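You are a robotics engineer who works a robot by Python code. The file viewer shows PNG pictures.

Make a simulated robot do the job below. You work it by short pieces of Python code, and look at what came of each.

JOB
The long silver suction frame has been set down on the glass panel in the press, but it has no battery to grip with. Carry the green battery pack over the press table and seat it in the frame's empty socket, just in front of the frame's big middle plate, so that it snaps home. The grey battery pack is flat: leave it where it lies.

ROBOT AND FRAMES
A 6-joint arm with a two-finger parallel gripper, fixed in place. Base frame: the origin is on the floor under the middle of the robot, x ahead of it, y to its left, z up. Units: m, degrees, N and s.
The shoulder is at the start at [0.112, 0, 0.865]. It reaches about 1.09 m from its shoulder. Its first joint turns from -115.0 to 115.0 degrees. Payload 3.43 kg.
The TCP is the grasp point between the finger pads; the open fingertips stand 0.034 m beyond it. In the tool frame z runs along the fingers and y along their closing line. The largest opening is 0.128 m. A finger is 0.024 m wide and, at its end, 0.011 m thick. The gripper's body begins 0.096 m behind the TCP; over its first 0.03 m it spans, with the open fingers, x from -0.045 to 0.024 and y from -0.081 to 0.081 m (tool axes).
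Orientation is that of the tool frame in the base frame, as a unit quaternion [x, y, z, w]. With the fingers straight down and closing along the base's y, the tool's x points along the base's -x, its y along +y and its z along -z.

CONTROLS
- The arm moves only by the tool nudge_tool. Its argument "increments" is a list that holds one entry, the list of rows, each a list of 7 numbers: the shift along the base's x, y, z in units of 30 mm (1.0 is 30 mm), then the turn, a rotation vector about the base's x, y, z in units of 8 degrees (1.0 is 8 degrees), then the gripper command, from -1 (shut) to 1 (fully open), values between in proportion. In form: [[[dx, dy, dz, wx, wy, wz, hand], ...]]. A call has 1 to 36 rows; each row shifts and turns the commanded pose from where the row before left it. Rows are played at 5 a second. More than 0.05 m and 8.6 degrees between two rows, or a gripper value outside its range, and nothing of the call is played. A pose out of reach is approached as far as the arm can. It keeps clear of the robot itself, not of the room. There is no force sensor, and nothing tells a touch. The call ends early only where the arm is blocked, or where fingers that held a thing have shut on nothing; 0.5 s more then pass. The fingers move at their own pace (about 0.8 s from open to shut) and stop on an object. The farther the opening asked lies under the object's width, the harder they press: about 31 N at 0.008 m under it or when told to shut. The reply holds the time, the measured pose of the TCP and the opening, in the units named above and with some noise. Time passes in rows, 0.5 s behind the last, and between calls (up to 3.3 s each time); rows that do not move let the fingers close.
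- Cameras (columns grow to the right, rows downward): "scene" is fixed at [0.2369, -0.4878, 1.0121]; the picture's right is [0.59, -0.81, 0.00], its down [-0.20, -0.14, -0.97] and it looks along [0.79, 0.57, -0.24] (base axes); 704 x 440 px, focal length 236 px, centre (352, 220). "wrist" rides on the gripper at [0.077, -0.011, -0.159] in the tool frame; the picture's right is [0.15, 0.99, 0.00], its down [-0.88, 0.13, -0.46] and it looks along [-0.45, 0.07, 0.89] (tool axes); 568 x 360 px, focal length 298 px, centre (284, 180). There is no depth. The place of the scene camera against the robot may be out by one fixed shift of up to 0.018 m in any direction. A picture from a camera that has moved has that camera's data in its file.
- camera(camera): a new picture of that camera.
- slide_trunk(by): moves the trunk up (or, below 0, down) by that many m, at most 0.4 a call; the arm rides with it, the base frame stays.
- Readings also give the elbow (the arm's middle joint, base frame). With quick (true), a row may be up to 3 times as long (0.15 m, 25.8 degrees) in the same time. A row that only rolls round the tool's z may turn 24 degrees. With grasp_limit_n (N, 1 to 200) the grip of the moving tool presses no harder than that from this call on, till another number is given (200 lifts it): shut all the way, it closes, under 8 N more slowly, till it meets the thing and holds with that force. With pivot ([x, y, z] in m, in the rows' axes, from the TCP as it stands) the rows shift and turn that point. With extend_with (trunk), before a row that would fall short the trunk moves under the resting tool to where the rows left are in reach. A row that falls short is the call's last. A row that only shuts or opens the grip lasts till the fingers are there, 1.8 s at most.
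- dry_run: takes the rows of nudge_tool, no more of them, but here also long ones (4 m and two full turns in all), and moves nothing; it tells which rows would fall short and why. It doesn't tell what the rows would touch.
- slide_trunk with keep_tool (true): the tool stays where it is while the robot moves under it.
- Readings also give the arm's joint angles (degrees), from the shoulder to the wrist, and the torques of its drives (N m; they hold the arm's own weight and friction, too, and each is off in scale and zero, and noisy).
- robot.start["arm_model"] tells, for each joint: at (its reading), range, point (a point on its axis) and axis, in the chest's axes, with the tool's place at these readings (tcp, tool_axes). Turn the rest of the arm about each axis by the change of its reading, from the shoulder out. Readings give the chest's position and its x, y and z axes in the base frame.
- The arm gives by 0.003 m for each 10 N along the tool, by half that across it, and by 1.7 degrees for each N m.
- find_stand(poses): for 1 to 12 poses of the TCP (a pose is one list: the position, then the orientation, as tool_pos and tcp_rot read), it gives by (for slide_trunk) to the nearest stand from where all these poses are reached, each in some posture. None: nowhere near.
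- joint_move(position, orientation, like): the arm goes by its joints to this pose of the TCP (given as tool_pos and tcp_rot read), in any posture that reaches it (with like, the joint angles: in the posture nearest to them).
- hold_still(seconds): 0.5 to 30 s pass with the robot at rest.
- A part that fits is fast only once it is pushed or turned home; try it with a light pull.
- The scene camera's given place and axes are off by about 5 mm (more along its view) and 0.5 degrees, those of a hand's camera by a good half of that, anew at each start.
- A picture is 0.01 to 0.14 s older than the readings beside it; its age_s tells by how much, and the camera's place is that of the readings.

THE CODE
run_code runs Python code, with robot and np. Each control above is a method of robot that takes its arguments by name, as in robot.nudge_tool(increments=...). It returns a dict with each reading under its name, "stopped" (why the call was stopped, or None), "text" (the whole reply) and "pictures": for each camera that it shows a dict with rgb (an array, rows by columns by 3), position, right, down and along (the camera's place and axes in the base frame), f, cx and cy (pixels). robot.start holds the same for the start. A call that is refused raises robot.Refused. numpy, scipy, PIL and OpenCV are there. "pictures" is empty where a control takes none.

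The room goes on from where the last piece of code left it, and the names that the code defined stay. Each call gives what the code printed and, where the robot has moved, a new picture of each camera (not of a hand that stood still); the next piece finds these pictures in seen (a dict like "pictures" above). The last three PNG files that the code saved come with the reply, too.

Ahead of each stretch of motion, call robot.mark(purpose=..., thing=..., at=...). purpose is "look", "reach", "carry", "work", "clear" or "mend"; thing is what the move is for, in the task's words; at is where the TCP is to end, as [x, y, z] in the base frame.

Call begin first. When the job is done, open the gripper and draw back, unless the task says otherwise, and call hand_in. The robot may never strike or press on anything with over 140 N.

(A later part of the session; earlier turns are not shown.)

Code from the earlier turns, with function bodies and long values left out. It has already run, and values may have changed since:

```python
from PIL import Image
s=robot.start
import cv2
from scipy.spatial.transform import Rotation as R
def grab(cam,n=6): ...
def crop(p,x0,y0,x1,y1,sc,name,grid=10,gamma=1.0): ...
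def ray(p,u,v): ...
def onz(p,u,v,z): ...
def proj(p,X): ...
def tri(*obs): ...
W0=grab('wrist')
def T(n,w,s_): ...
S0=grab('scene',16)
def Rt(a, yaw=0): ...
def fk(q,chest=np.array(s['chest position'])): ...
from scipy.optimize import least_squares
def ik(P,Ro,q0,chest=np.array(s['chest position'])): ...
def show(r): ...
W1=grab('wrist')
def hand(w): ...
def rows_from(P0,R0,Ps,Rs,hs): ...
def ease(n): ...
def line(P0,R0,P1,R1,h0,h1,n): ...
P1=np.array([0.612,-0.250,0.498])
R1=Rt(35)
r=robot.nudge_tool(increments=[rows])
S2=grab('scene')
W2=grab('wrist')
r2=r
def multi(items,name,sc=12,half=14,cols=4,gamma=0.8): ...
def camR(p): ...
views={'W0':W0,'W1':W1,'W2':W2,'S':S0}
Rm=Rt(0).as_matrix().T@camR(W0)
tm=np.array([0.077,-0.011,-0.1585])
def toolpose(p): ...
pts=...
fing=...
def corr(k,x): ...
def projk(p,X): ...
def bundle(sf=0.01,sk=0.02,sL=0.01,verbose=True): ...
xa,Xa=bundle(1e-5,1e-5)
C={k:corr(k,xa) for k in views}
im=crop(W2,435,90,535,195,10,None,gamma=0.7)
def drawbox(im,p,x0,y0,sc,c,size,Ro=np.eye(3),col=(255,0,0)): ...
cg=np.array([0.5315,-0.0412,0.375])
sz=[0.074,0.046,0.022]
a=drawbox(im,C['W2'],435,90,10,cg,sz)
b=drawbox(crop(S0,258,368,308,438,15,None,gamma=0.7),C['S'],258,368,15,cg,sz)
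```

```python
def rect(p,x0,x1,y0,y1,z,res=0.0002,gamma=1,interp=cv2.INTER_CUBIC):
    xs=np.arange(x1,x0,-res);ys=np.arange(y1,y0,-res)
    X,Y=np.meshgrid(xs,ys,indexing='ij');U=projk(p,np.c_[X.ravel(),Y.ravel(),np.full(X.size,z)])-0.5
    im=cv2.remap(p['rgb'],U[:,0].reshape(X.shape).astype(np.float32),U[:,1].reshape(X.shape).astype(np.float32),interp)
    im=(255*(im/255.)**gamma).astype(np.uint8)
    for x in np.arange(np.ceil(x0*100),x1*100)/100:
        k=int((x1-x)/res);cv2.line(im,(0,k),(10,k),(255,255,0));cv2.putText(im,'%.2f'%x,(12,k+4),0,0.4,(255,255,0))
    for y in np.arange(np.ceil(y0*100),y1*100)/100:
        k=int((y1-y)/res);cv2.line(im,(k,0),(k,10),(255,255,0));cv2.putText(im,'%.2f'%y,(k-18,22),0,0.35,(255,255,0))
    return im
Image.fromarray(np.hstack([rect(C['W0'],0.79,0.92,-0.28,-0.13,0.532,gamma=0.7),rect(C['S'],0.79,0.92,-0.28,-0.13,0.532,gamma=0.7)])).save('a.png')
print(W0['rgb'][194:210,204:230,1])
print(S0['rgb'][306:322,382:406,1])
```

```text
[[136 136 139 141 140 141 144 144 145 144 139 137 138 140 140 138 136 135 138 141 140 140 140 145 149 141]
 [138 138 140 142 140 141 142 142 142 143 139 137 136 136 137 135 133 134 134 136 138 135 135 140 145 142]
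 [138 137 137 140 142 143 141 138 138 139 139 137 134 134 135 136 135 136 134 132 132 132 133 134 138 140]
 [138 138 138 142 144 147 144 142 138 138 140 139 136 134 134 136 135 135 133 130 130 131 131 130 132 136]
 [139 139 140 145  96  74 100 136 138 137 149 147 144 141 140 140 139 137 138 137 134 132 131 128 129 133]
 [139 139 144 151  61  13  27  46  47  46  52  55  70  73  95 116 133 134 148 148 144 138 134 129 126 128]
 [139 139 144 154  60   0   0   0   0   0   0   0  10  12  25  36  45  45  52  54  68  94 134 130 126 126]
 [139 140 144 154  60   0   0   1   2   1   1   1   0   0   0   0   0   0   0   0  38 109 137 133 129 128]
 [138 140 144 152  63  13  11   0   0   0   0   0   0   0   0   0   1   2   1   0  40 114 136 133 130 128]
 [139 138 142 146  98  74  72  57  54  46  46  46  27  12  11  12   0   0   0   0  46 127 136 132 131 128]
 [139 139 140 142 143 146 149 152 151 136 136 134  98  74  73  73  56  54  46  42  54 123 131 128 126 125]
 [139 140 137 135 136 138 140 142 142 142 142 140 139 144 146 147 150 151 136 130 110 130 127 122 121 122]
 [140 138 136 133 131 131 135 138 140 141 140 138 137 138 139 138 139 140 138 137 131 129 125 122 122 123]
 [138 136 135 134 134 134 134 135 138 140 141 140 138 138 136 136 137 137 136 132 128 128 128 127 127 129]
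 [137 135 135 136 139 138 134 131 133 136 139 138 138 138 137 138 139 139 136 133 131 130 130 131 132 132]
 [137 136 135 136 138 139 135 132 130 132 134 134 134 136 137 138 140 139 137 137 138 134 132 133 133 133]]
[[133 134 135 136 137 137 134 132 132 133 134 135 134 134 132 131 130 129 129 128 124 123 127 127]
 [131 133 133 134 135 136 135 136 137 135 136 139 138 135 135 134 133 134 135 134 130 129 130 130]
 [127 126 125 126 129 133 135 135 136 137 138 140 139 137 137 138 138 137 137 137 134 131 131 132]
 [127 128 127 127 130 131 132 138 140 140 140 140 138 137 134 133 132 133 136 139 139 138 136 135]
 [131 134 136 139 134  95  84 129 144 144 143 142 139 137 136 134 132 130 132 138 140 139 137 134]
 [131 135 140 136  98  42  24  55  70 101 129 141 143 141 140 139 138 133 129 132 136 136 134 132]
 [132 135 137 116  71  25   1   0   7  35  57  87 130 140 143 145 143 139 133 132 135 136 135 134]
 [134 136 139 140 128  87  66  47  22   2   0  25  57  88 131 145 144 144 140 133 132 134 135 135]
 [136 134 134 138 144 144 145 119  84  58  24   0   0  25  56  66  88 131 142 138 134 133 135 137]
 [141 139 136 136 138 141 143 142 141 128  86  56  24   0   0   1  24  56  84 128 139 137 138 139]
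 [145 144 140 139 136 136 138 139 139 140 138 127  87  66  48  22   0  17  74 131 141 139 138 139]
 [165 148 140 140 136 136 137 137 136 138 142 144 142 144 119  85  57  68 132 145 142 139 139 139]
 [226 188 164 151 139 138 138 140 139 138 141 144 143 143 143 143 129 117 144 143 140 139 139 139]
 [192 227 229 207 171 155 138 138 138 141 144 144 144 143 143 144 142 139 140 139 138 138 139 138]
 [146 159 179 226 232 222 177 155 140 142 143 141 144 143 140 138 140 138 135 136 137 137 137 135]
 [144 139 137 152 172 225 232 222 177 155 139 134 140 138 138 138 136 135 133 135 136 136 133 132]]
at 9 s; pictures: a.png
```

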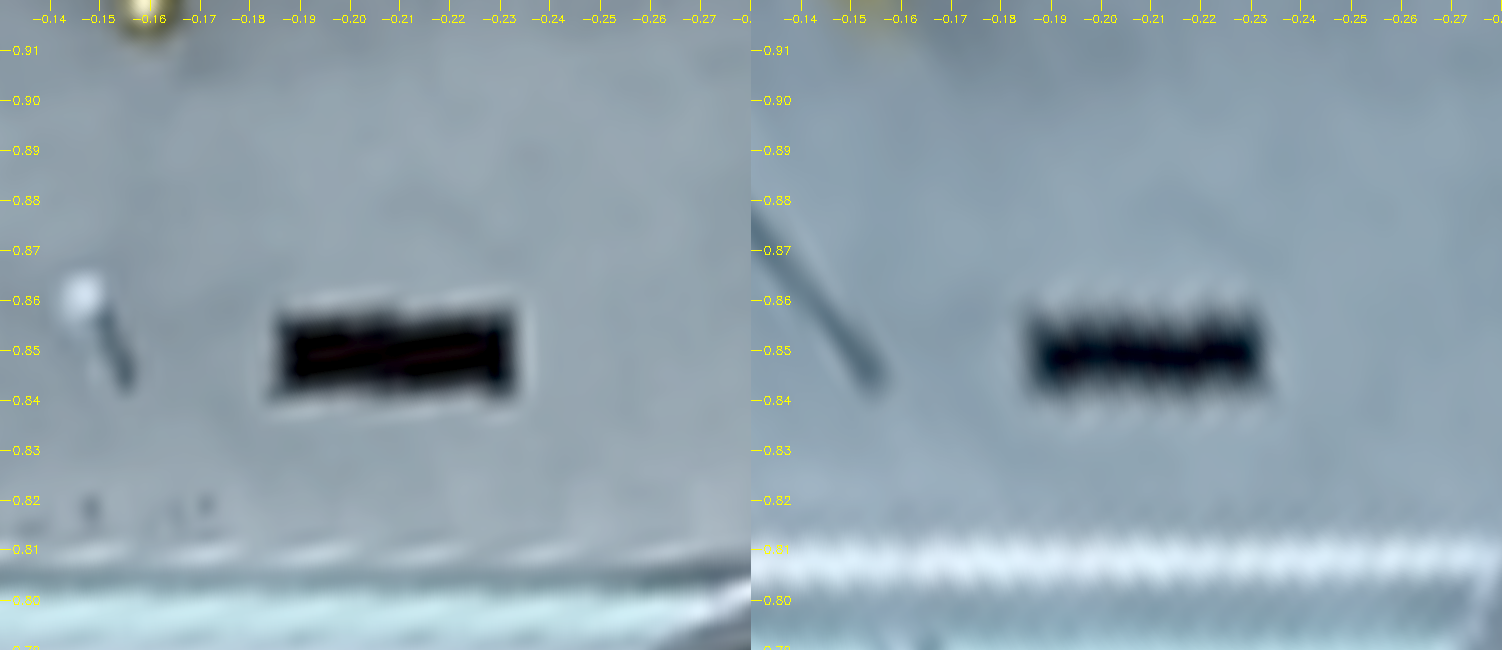

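```python
print(toolpose(W2))
print(onz(C['S'],411.5,337,0.563))
P2=np.array([0.5710,-0.2513,0.4030])
Ps,Rs,hs=line(P1,R1,P2,R1,hand(0.078),hand(0.070),9)
rows=rows_from(P1,R1,Ps,Rs,hs)
robot.mark(purpose='reach',thing='green battery pack',at=P2.tolist())
r=robot.nudge_tool(increments=[rows]);show(r)
W3=grab('wrist',4);print(toolpose(W3))
crop(W3,200,50,380,210,6,'a.png',grid=10,gamma=0.7)
```

```text
(array([ 0.61328734, -0.25054972,  0.49628666]), array([[-0.81691303,  0.00014853, -0.57676085],
       [ 0.00129525,  0.99999792, -0.00157704],
       [ 0.57675941, -0.00203536, -0.81691153]]))
[ 0.75297566 -0.3086884   0.563     ]
stopped None
time 10.7
tool_pos [0.5693, -0.2517, 0.4007]
tcp_rot [0.001, 0.953, -0.001, -0.304]
gripper_width 0.0711
joint angles [26.6, 26.9, 0.0, 105.9, -15.2, 79.9, -19.3]
joint torques [0.89, -22.67, -0.41, -11.73, -0.31, 0.89, -0.06]
chest position [0.2121, 0.0, 0.5048]
(array([ 0.56987359, -0.25158945,  0.40140454]), array([[-0.81474539,  0.00344235, -0.57980867],
       [ 0.0034378 ,  0.99999348,  0.00110622],
       [ 0.5798087 , -0.00109198, -0.81475191]]))
at 11 s; pictures: scene, wrist, a.png
```

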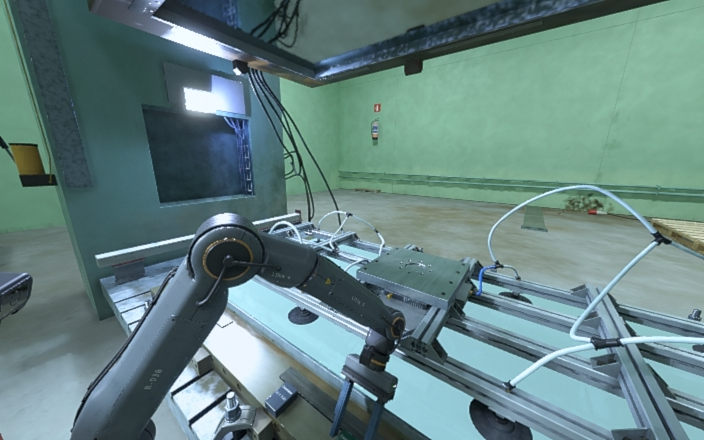

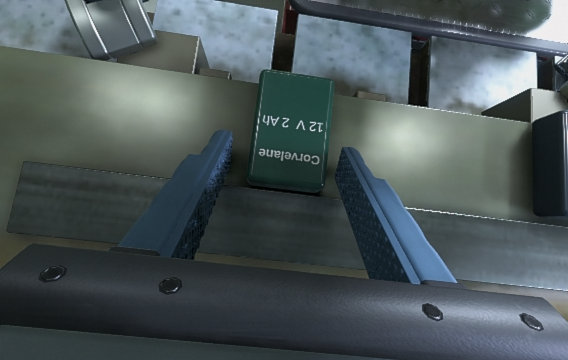

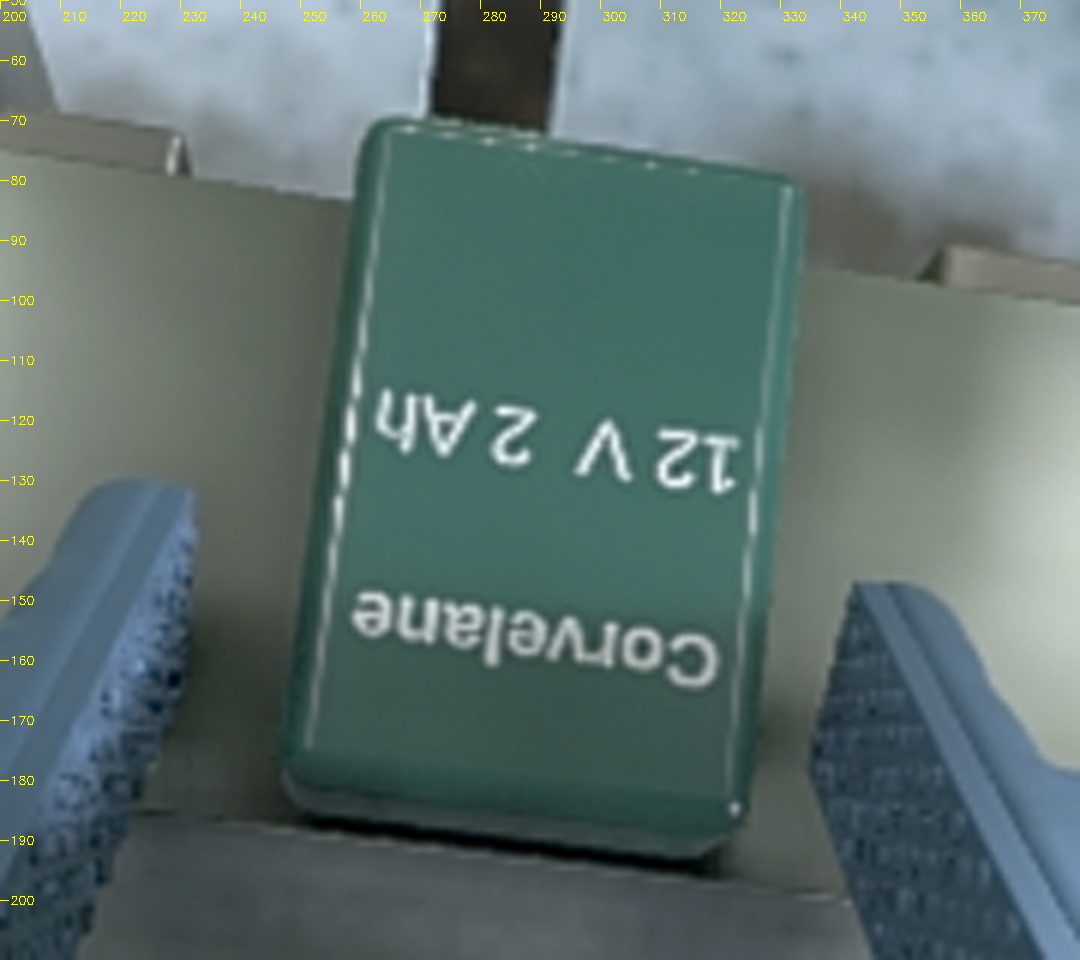

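```python
views['W3']=W3
pts['gV'].append(('W3',300.8,124.8));pts['gC'].append(('W3',289.2,156.3))
multi([(W3,22,162),(W3,12,230)],'a.png',cols=2)
pts['s1'].append(('W3',23,161));pts['s2'].append(('W3',7,231))
xa,Xa=bundle(1e-5,1e-5)
C={k:corr(k,xa) for k in views}
for uv in [(260.5,68.3),(334.7,78.7),(324,189),(246.3,180)]: print(onz(C['W3'],*uv,0.384).round(4))
P,Rw=toolpose(W3)
for sx in (1,-1): print(P+Rw@[sx*0.012,0,0.034])
```

```text
cost 32.78069387759093 n 76
[-0.0016 -0.0011  0.0085  0.0067  0.0007  0.0051 -0.     -0.    ] [ 0.0057  0.0023 -0.0014 -0.0028 -0.0128 -0.0129  0.      0.    ] [-0.0006 -0.0003]
s1 [ 0.5744 -0.4182  0.3661] [0.0012 0.0014 0.0021]
s2 [ 0.619  -0.4196  0.3631] [0.0012 0.0011 0.0021]
s3 [0.5743 0.0282 0.3677] [0.0011 0.001  0.0016]
s4 [0.6195 0.0287 0.367 ] [0.0012 0.001  0.0016]
gV [ 0.5325 -0.2453  0.3868] [0.0009 0.0005 0.0018]
gC [ 0.5537 -0.2504  0.3867] [0.001  0.0005 0.002 ]
yC [ 0.5519 -0.0407  0.3857] [0.0011 0.0011 0.0016]
yV [ 0.5303 -0.0407  0.3856] [0.0011 0.001  0.0016]
k1 [ 0.8378 -0.233   0.535 ] [0.0027 0.0013 0.0033]
k2 [ 0.8386 -0.1845  0.5334] [0.003  0.0015 0.0035]
k3 [ 0.8563 -0.1854  0.5321] [0.0027 0.0014 0.0033]
k4 [ 0.8552 -0.2329  0.5333] [0.0027 0.0013 0.0033]
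screw [ 0.8144 -0.122   0.5336] [0.0025 0.0014 0.0032]
ps1 [ 0.9566 -0.0268  0.5964] [0.0035 0.0017 0.0038]
ps2 [ 0.9538 -0.3265  0.5994] [0.0033 0.0016 0.0035]
pc [ 0.8093 -0.1139  0.5294] [0.0025 0.0011 0.0031]
[ 0.4969 -0.2749  0.384 ]
[ 0.4965 -0.2254  0.384 ]
[ 0.5709 -0.2258  0.384 ]
[ 0.5712 -0.2745  0.384 ]
[ 0.54038315 -0.25151058  0.38066068]
[ 0.55993704 -0.25159309  0.36674527]
at 11 s; pictures: a.png
```

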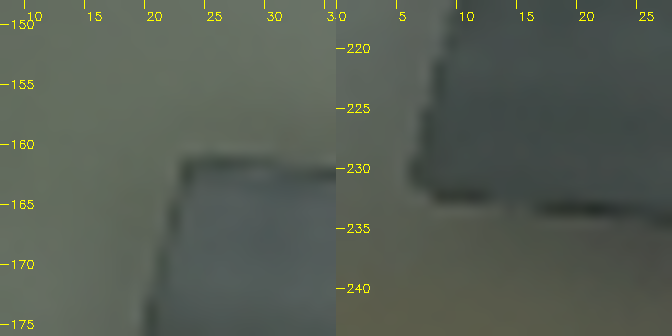

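```python
def bez(Q,t):
    Q=[np.array(q,float) for q in Q]
    while len(Q)>1: Q=[a+(b-a)*t for a,b in zip(Q,Q[1:])]
    return Q[0]
P2b=P2+[0.001,0.001,-0.0005]
P3=np.array([0.715,-0.212,0.660]);R3=Rt(0)
Ps=[];Rs=[]
for t in ease(16):
    Ps.append(bez([P2b,P2b+[0,0,0.12],[0.61,-0.232,0.65],P3],t));u=np.clip((t-0.1)/0.9,0,1);Rs.append(Rt(35*(1-u**1.3)))
import itertools
Pg,Rg=toolpose(W3)
packT=np.array([Rg.T@(np.array(c)-Pg) for c in itertools.product([0.497,0.571],[-0.275,-0.226],[0.362,0.386])])
bodyT=np.array(list(itertools.product([-0.045,0.024],[-0.081,0.081],np.linspace(-0.096,-0.15,6))))
def wcam(P,Ro):
    M=Ro.as_matrix()@Rm;views['Wx']=dict(W0,position=P+Ro.apply(tm),right=M[:,0],down=M[:,1],along=M[:,2]);c=corr('Wx',xa);del views['Wx'];return c
for P,Ro in zip(Ps,Rs):
    B=P+Ro.apply(bodyT);K=P+Ro.apply(packT)
    d=np.hypot(np.maximum(0.753-B[:,0],0),np.maximum(B[:,2]-0.565,0)).min()
    print(P.round(3),'body-rail',d.round(3),'pack low',K[:,2].min().round(3),K[:,0].max().round(3))
print(projk(wcam(P3,R3),[[0.849,-0.185,0.532],[0.849,-0.233,0.532]]))
rows_c=rows_from(P2b,R1,Ps,Rs,[-1]*16)
print(np.linalg.norm(np.array(rows_c)[:,:3],axis=1).max()*0.03,np.abs(np.array(rows_c)[:,4]).max()*8)
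```

```text
[ 0.572 -0.25   0.407] body-rail 0.058 pack low 0.367 0.574
[ 0.572 -0.25   0.418] body-rail 0.058 pack low 0.378 0.574
[ 0.573 -0.25   0.436] body-rail 0.057 pack low 0.396 0.575
[ 0.575 -0.249  0.459] body-rail 0.057 pack low 0.418 0.577
[ 0.578 -0.248  0.486] body-rail 0.061 pack low 0.442 0.582
[ 0.584 -0.245  0.515] body-rail 0.077 pack low 0.468 0.59
[ 0.593 -0.242  0.544] body-rail 0.09 pack low 0.494 0.6
[ 0.604 -0.239  0.572] body-rail 0.105 pack low 0.518 0.614
[ 0.618 -0.234  0.598] body-rail 0.125 pack low 0.539 0.631
[ 0.635 -0.23   0.619] body-rail 0.144 pack low 0.557 0.649
[ 0.652 -0.225  0.636] body-rail 0.161 pack low 0.57 0.67
[ 0.671 -0.221  0.647] body-rail 0.173 pack low 0.578 0.69
[ 0.688 -0.217  0.654] body-rail 0.182 pack low 0.583 0.709
[ 0.702 -0.215  0.658] body-rail 0.187 pack low 0.585 0.724
[ 0.711 -0.213  0.66 ] body-rail 0.19 pack low 0.586 0.735
[ 0.715 -0.212  0.66 ] body-rail 0.191 pack low 0.586 0.739
[[291.35449251 234.66163452]
 [249.82323222 229.91394736]]
0.030876363860457553 3.913532914656584
at 11 s; pictures: none, as the robot has not moved
```

```python
rows=rows_from(P2,R1,[P2b,P2b,P2b],[R1]*3,[hand(0.06),-1,-1])
r=robot.nudge_tool(increments=[rows]);show(r)
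W4=grab('wrist',3)
crop(W4,200,50,380,210,6,'a.png',grid=10,gamma=0.7)
if 0.04<r['gripper_width']<0.053:
    robot.mark(purpose='carry',thing='green battery pack',at=[0.822,-0.209,0.62])
    r=robot.nudge_tool(increments=[rows_c]);show(r)
    W5=grab('wrist',8);S5=grab('scene',4)
    crop(W5,200,50,380,260,5,'b.png',grid=10,gamma=0.7)
    crop(S5,300,220,460,370,6,'c.png',grid=10)
```

```text
stopped None
time 12.0
tool_pos [0.5714, -0.2494, 0.4015]
tcp_rot [0.001, 0.954, 0.002, -0.299]
gripper_width 0.0497
joint angles [26.5, 26.7, 0.0, 106.0, -14.9, 79.7, -19.4]
joint torques [0.59, -22.0, -0.34, -11.41, -0.22, 0.69, -0.01]
chest position [0.2121, 0.0, 0.5048]
stopped None
time 15.7
tool_pos [0.7149, -0.2111, 0.6578]
tcp_rot [0.001, 1.0, 0.0, 0.002]
gripper_width 0.0497
joint angles [22.9, 11.3, 0.0, 84.2, 0.1, 84.4, -22.9]
joint torques [1.03, -19.28, -0.32, -16.32, 0.0, 0.2, -0.03]
chest position [0.2121, 0.0, 0.5048]
at 16 s; pictures: scene, wrist, a.png, b.png, c.png
```

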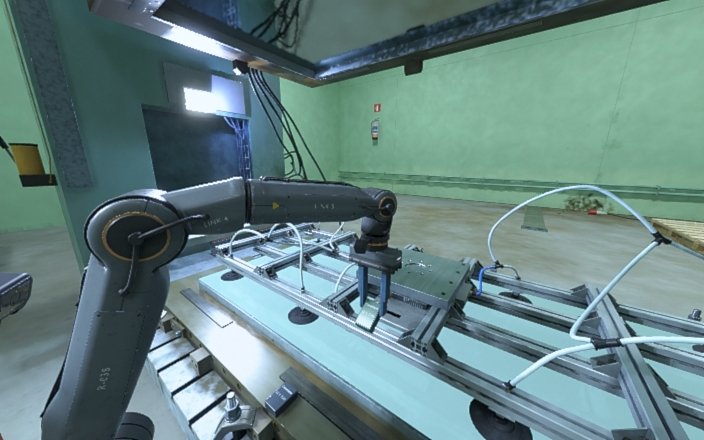

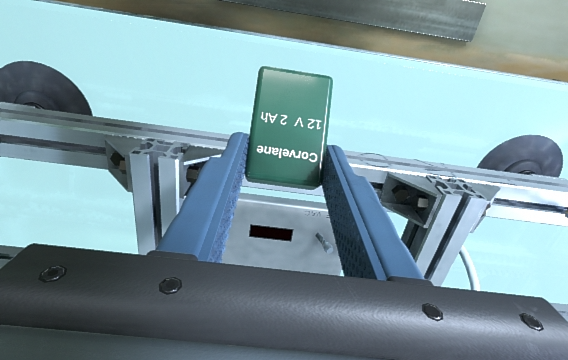

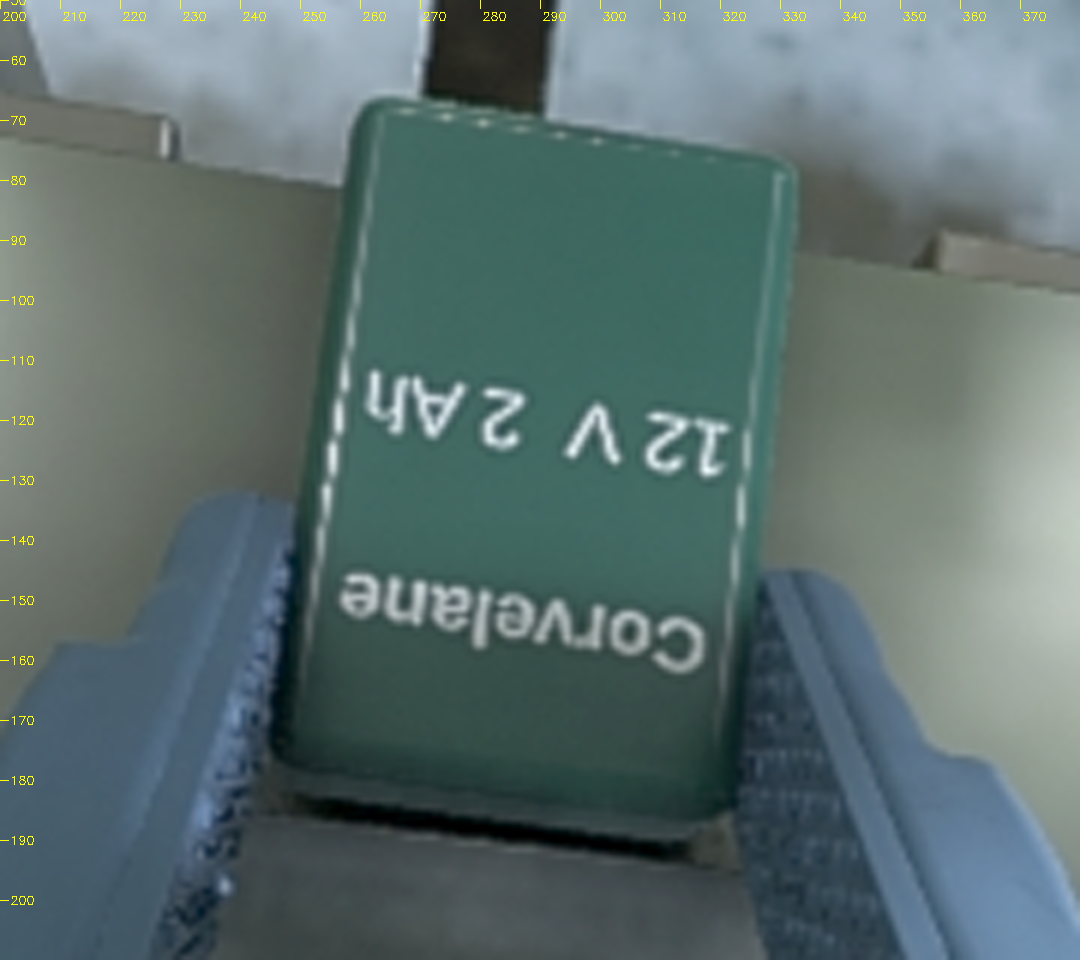

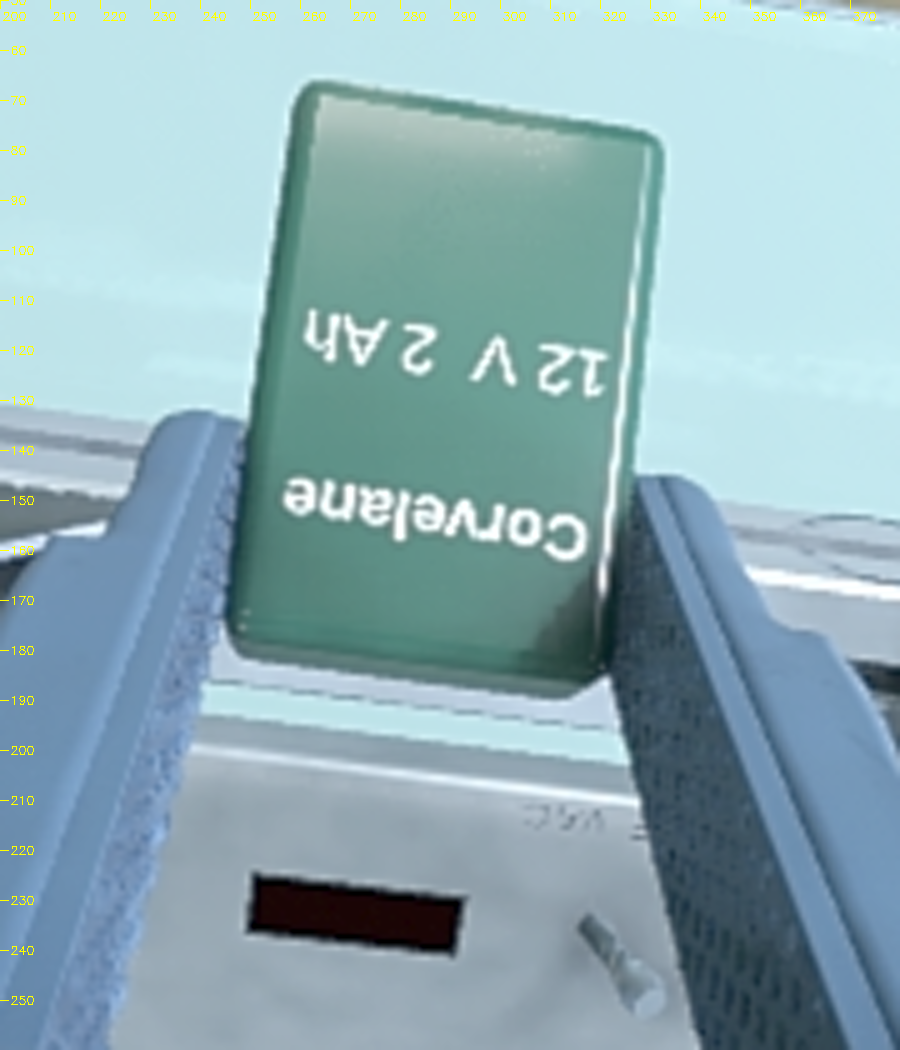

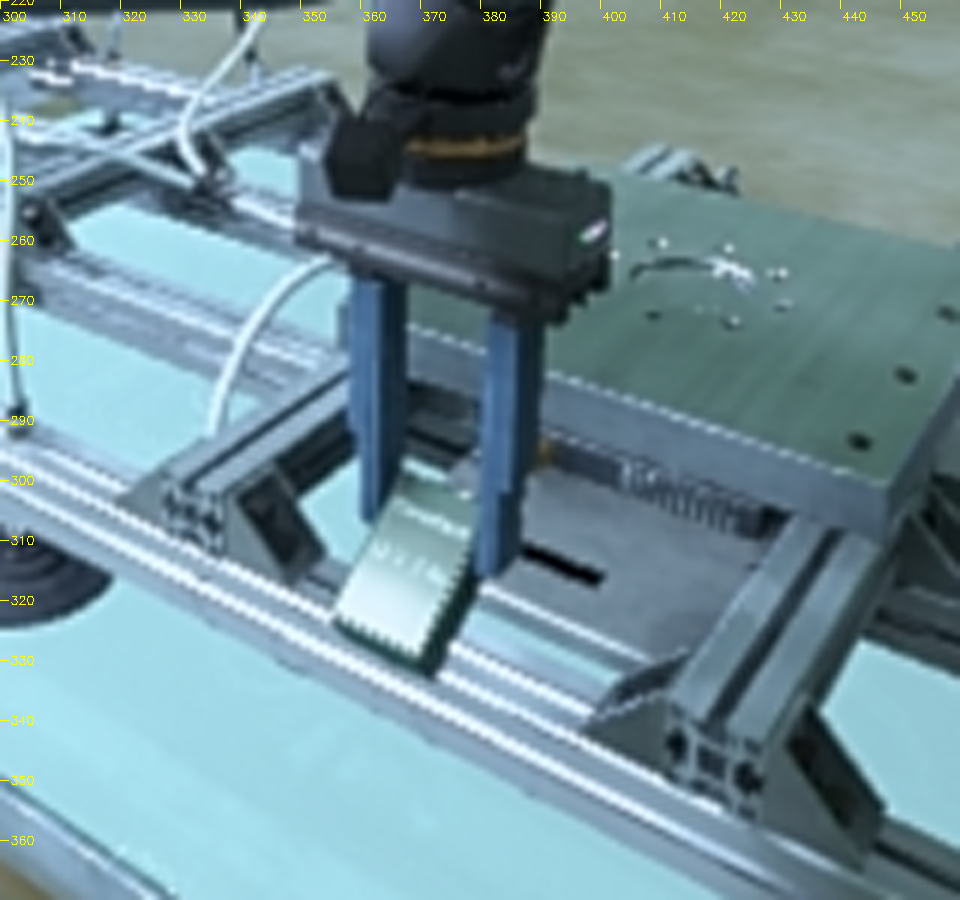

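```python
crop(W5,220,190,350,280,11,'a.png',grid=10,gamma=0.5)
crop(S0,330,225,530,370,8,'b.png',grid=10,gamma=0.8)
crop(W0,140,150,330,280,8,'c.png',grid=10,gamma=0.8)
print(W5['rgb'][222:244,270])
```

```text
[[119 139 151]
 [118 138 151]
 [117 137 150]
 [124 142 154]
 [121 136 146]
 [ 40  46  52]
 [  0   0   0]
 [  9   1   2]
 [ 10   1   1]
 [ 10   1   1]
 [ 10   1   1]
 [ 10   1   1]
 [ 10   1   1]
 [ 10   2   1]
 [  9   1   2]
 [  0   0   0]
 [ 42  48  55]
 [127 142 153]
 [128 147 160]
 [121 141 155]
 [121 141 155]
 [122 143 157]]
at 16 s; pictures: a.png, b.png, c.png
```

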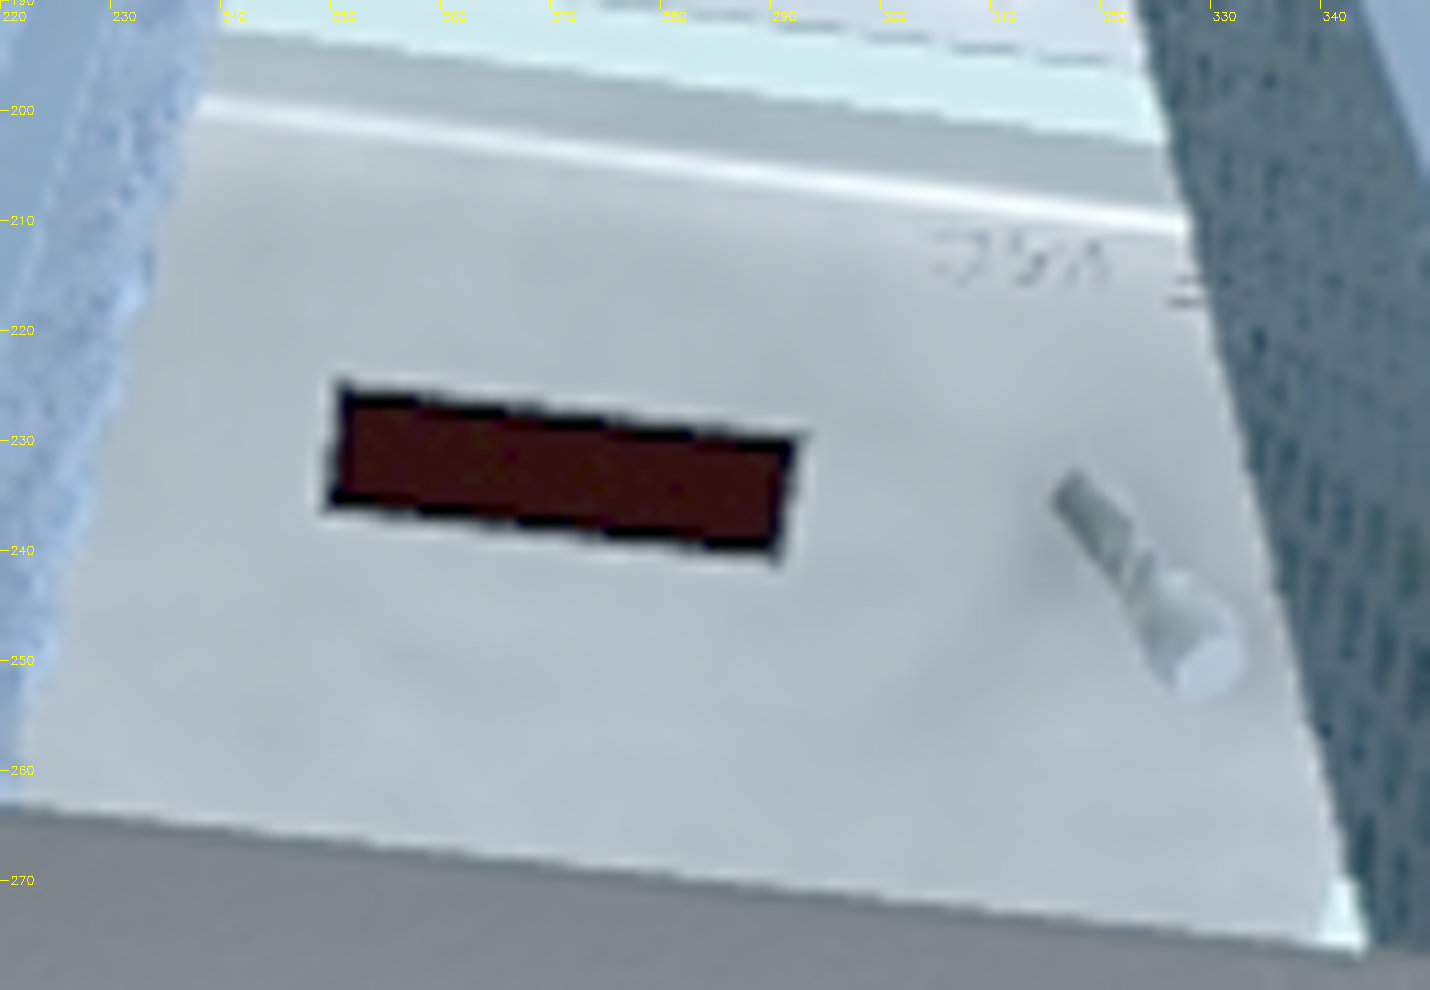

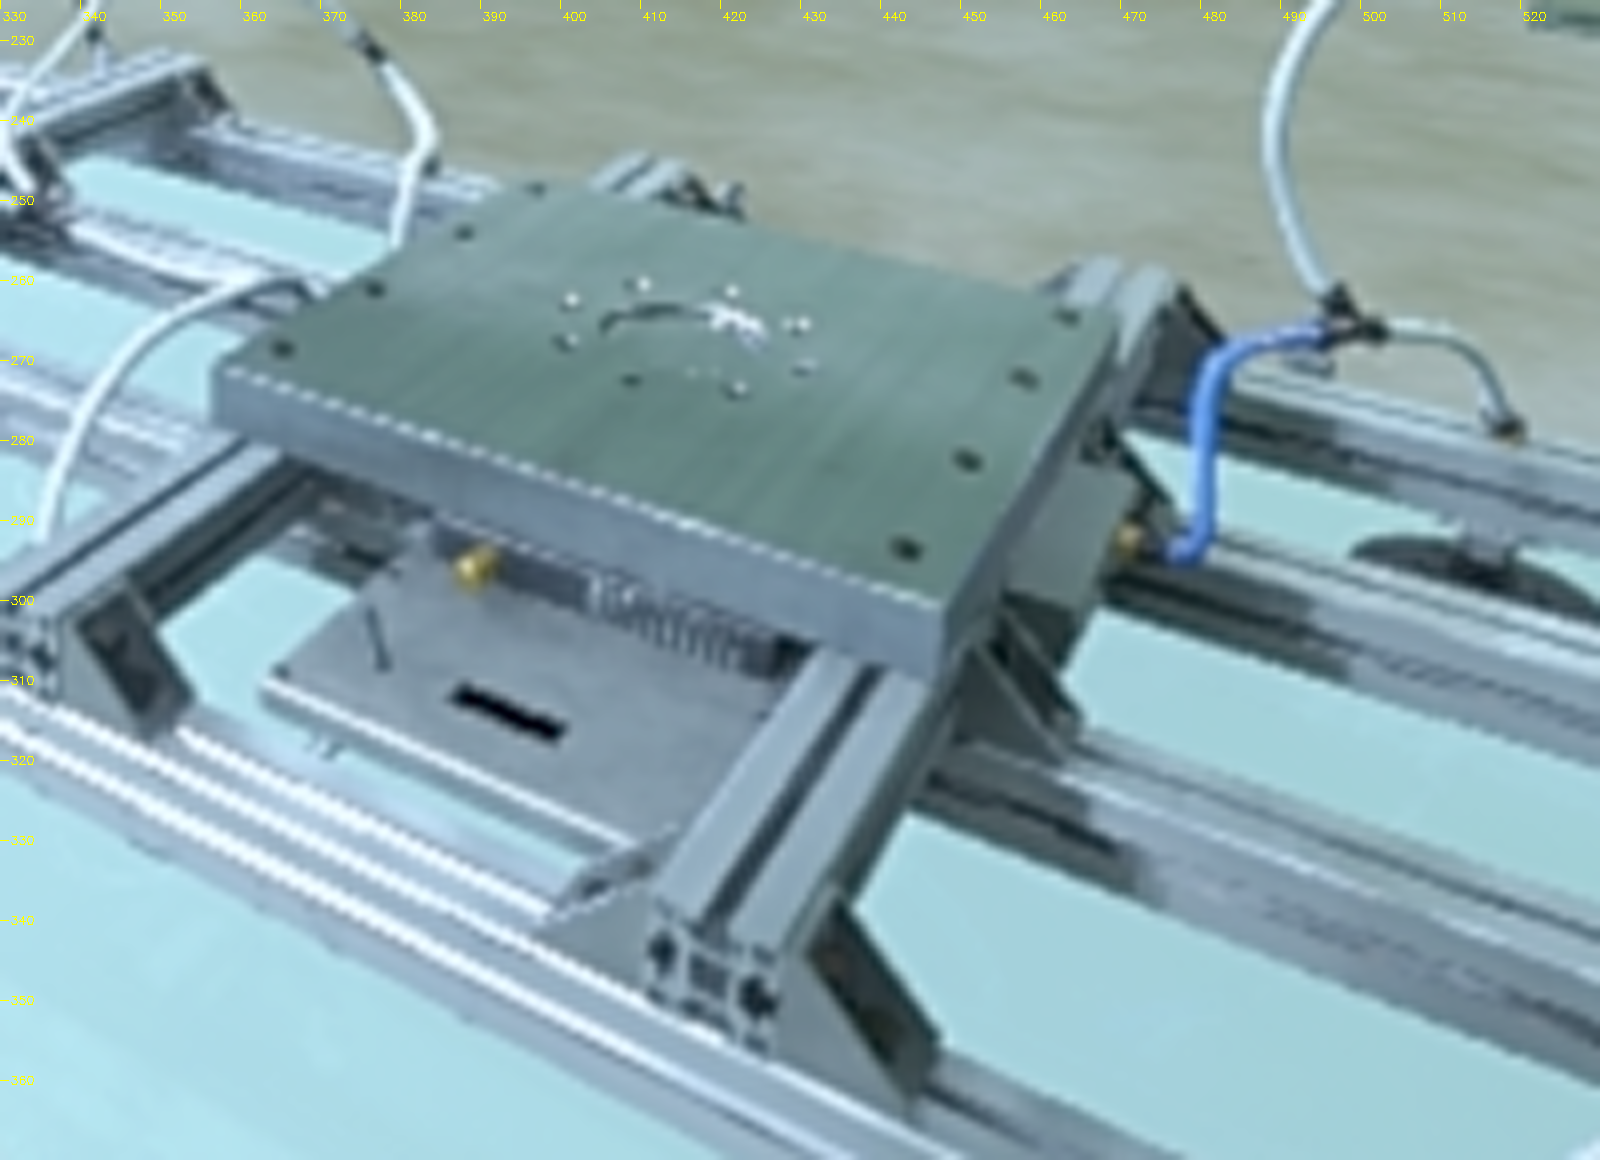

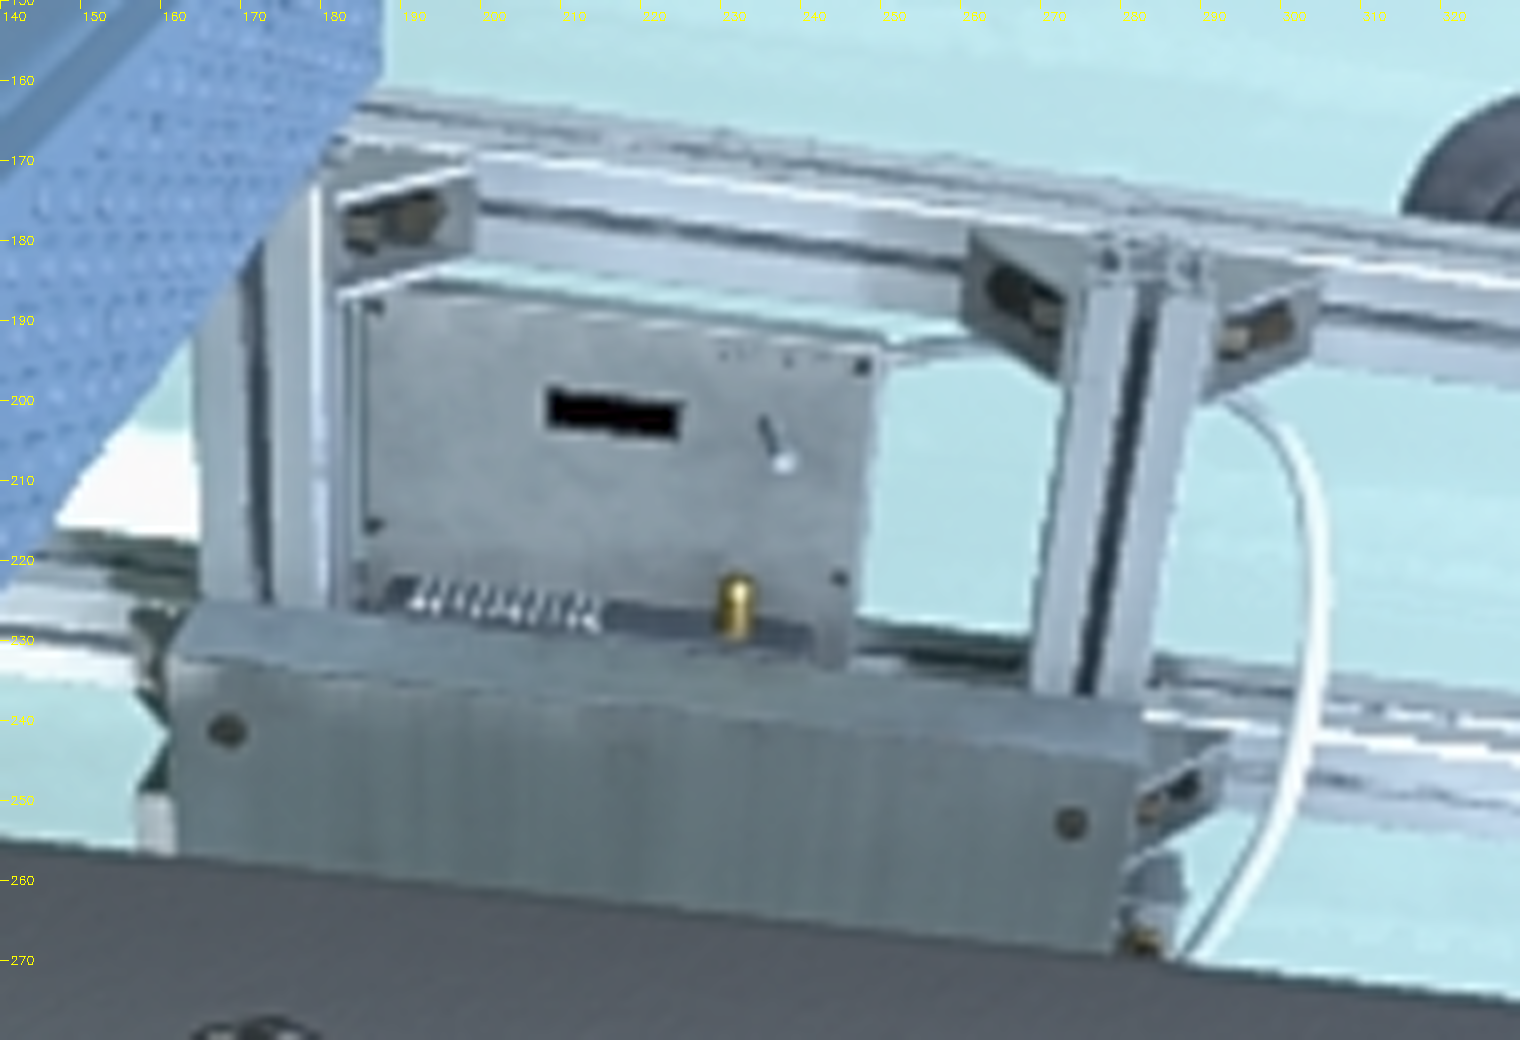

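```python
def stretch(im,lo,hi): return np.clip((im.astype(float)-lo)/(hi-lo)*255,0,255).astype(np.uint8)
a=rect(C['W0'],0.72,1.0,-0.38,0.02,0.532,res=0.0005);b=rect(C['S'],0.72,1.0,-0.38,0.02,0.532,res=0.0005)
Image.fromarray(np.vstack([np.hstack([a,b]),stretch(np.hstack([a,b]),90,180)])).save('a.png')
crop(W5,0,0,568,360,3,'b.png',grid=20)
crop(S0,440,200,704,440,5,'c.png',grid=20)
crop(S0,190,190,420,340,7,'d.png',grid=20)
```

```text
at 16 s; pictures: b.png, c.png, d.png
```

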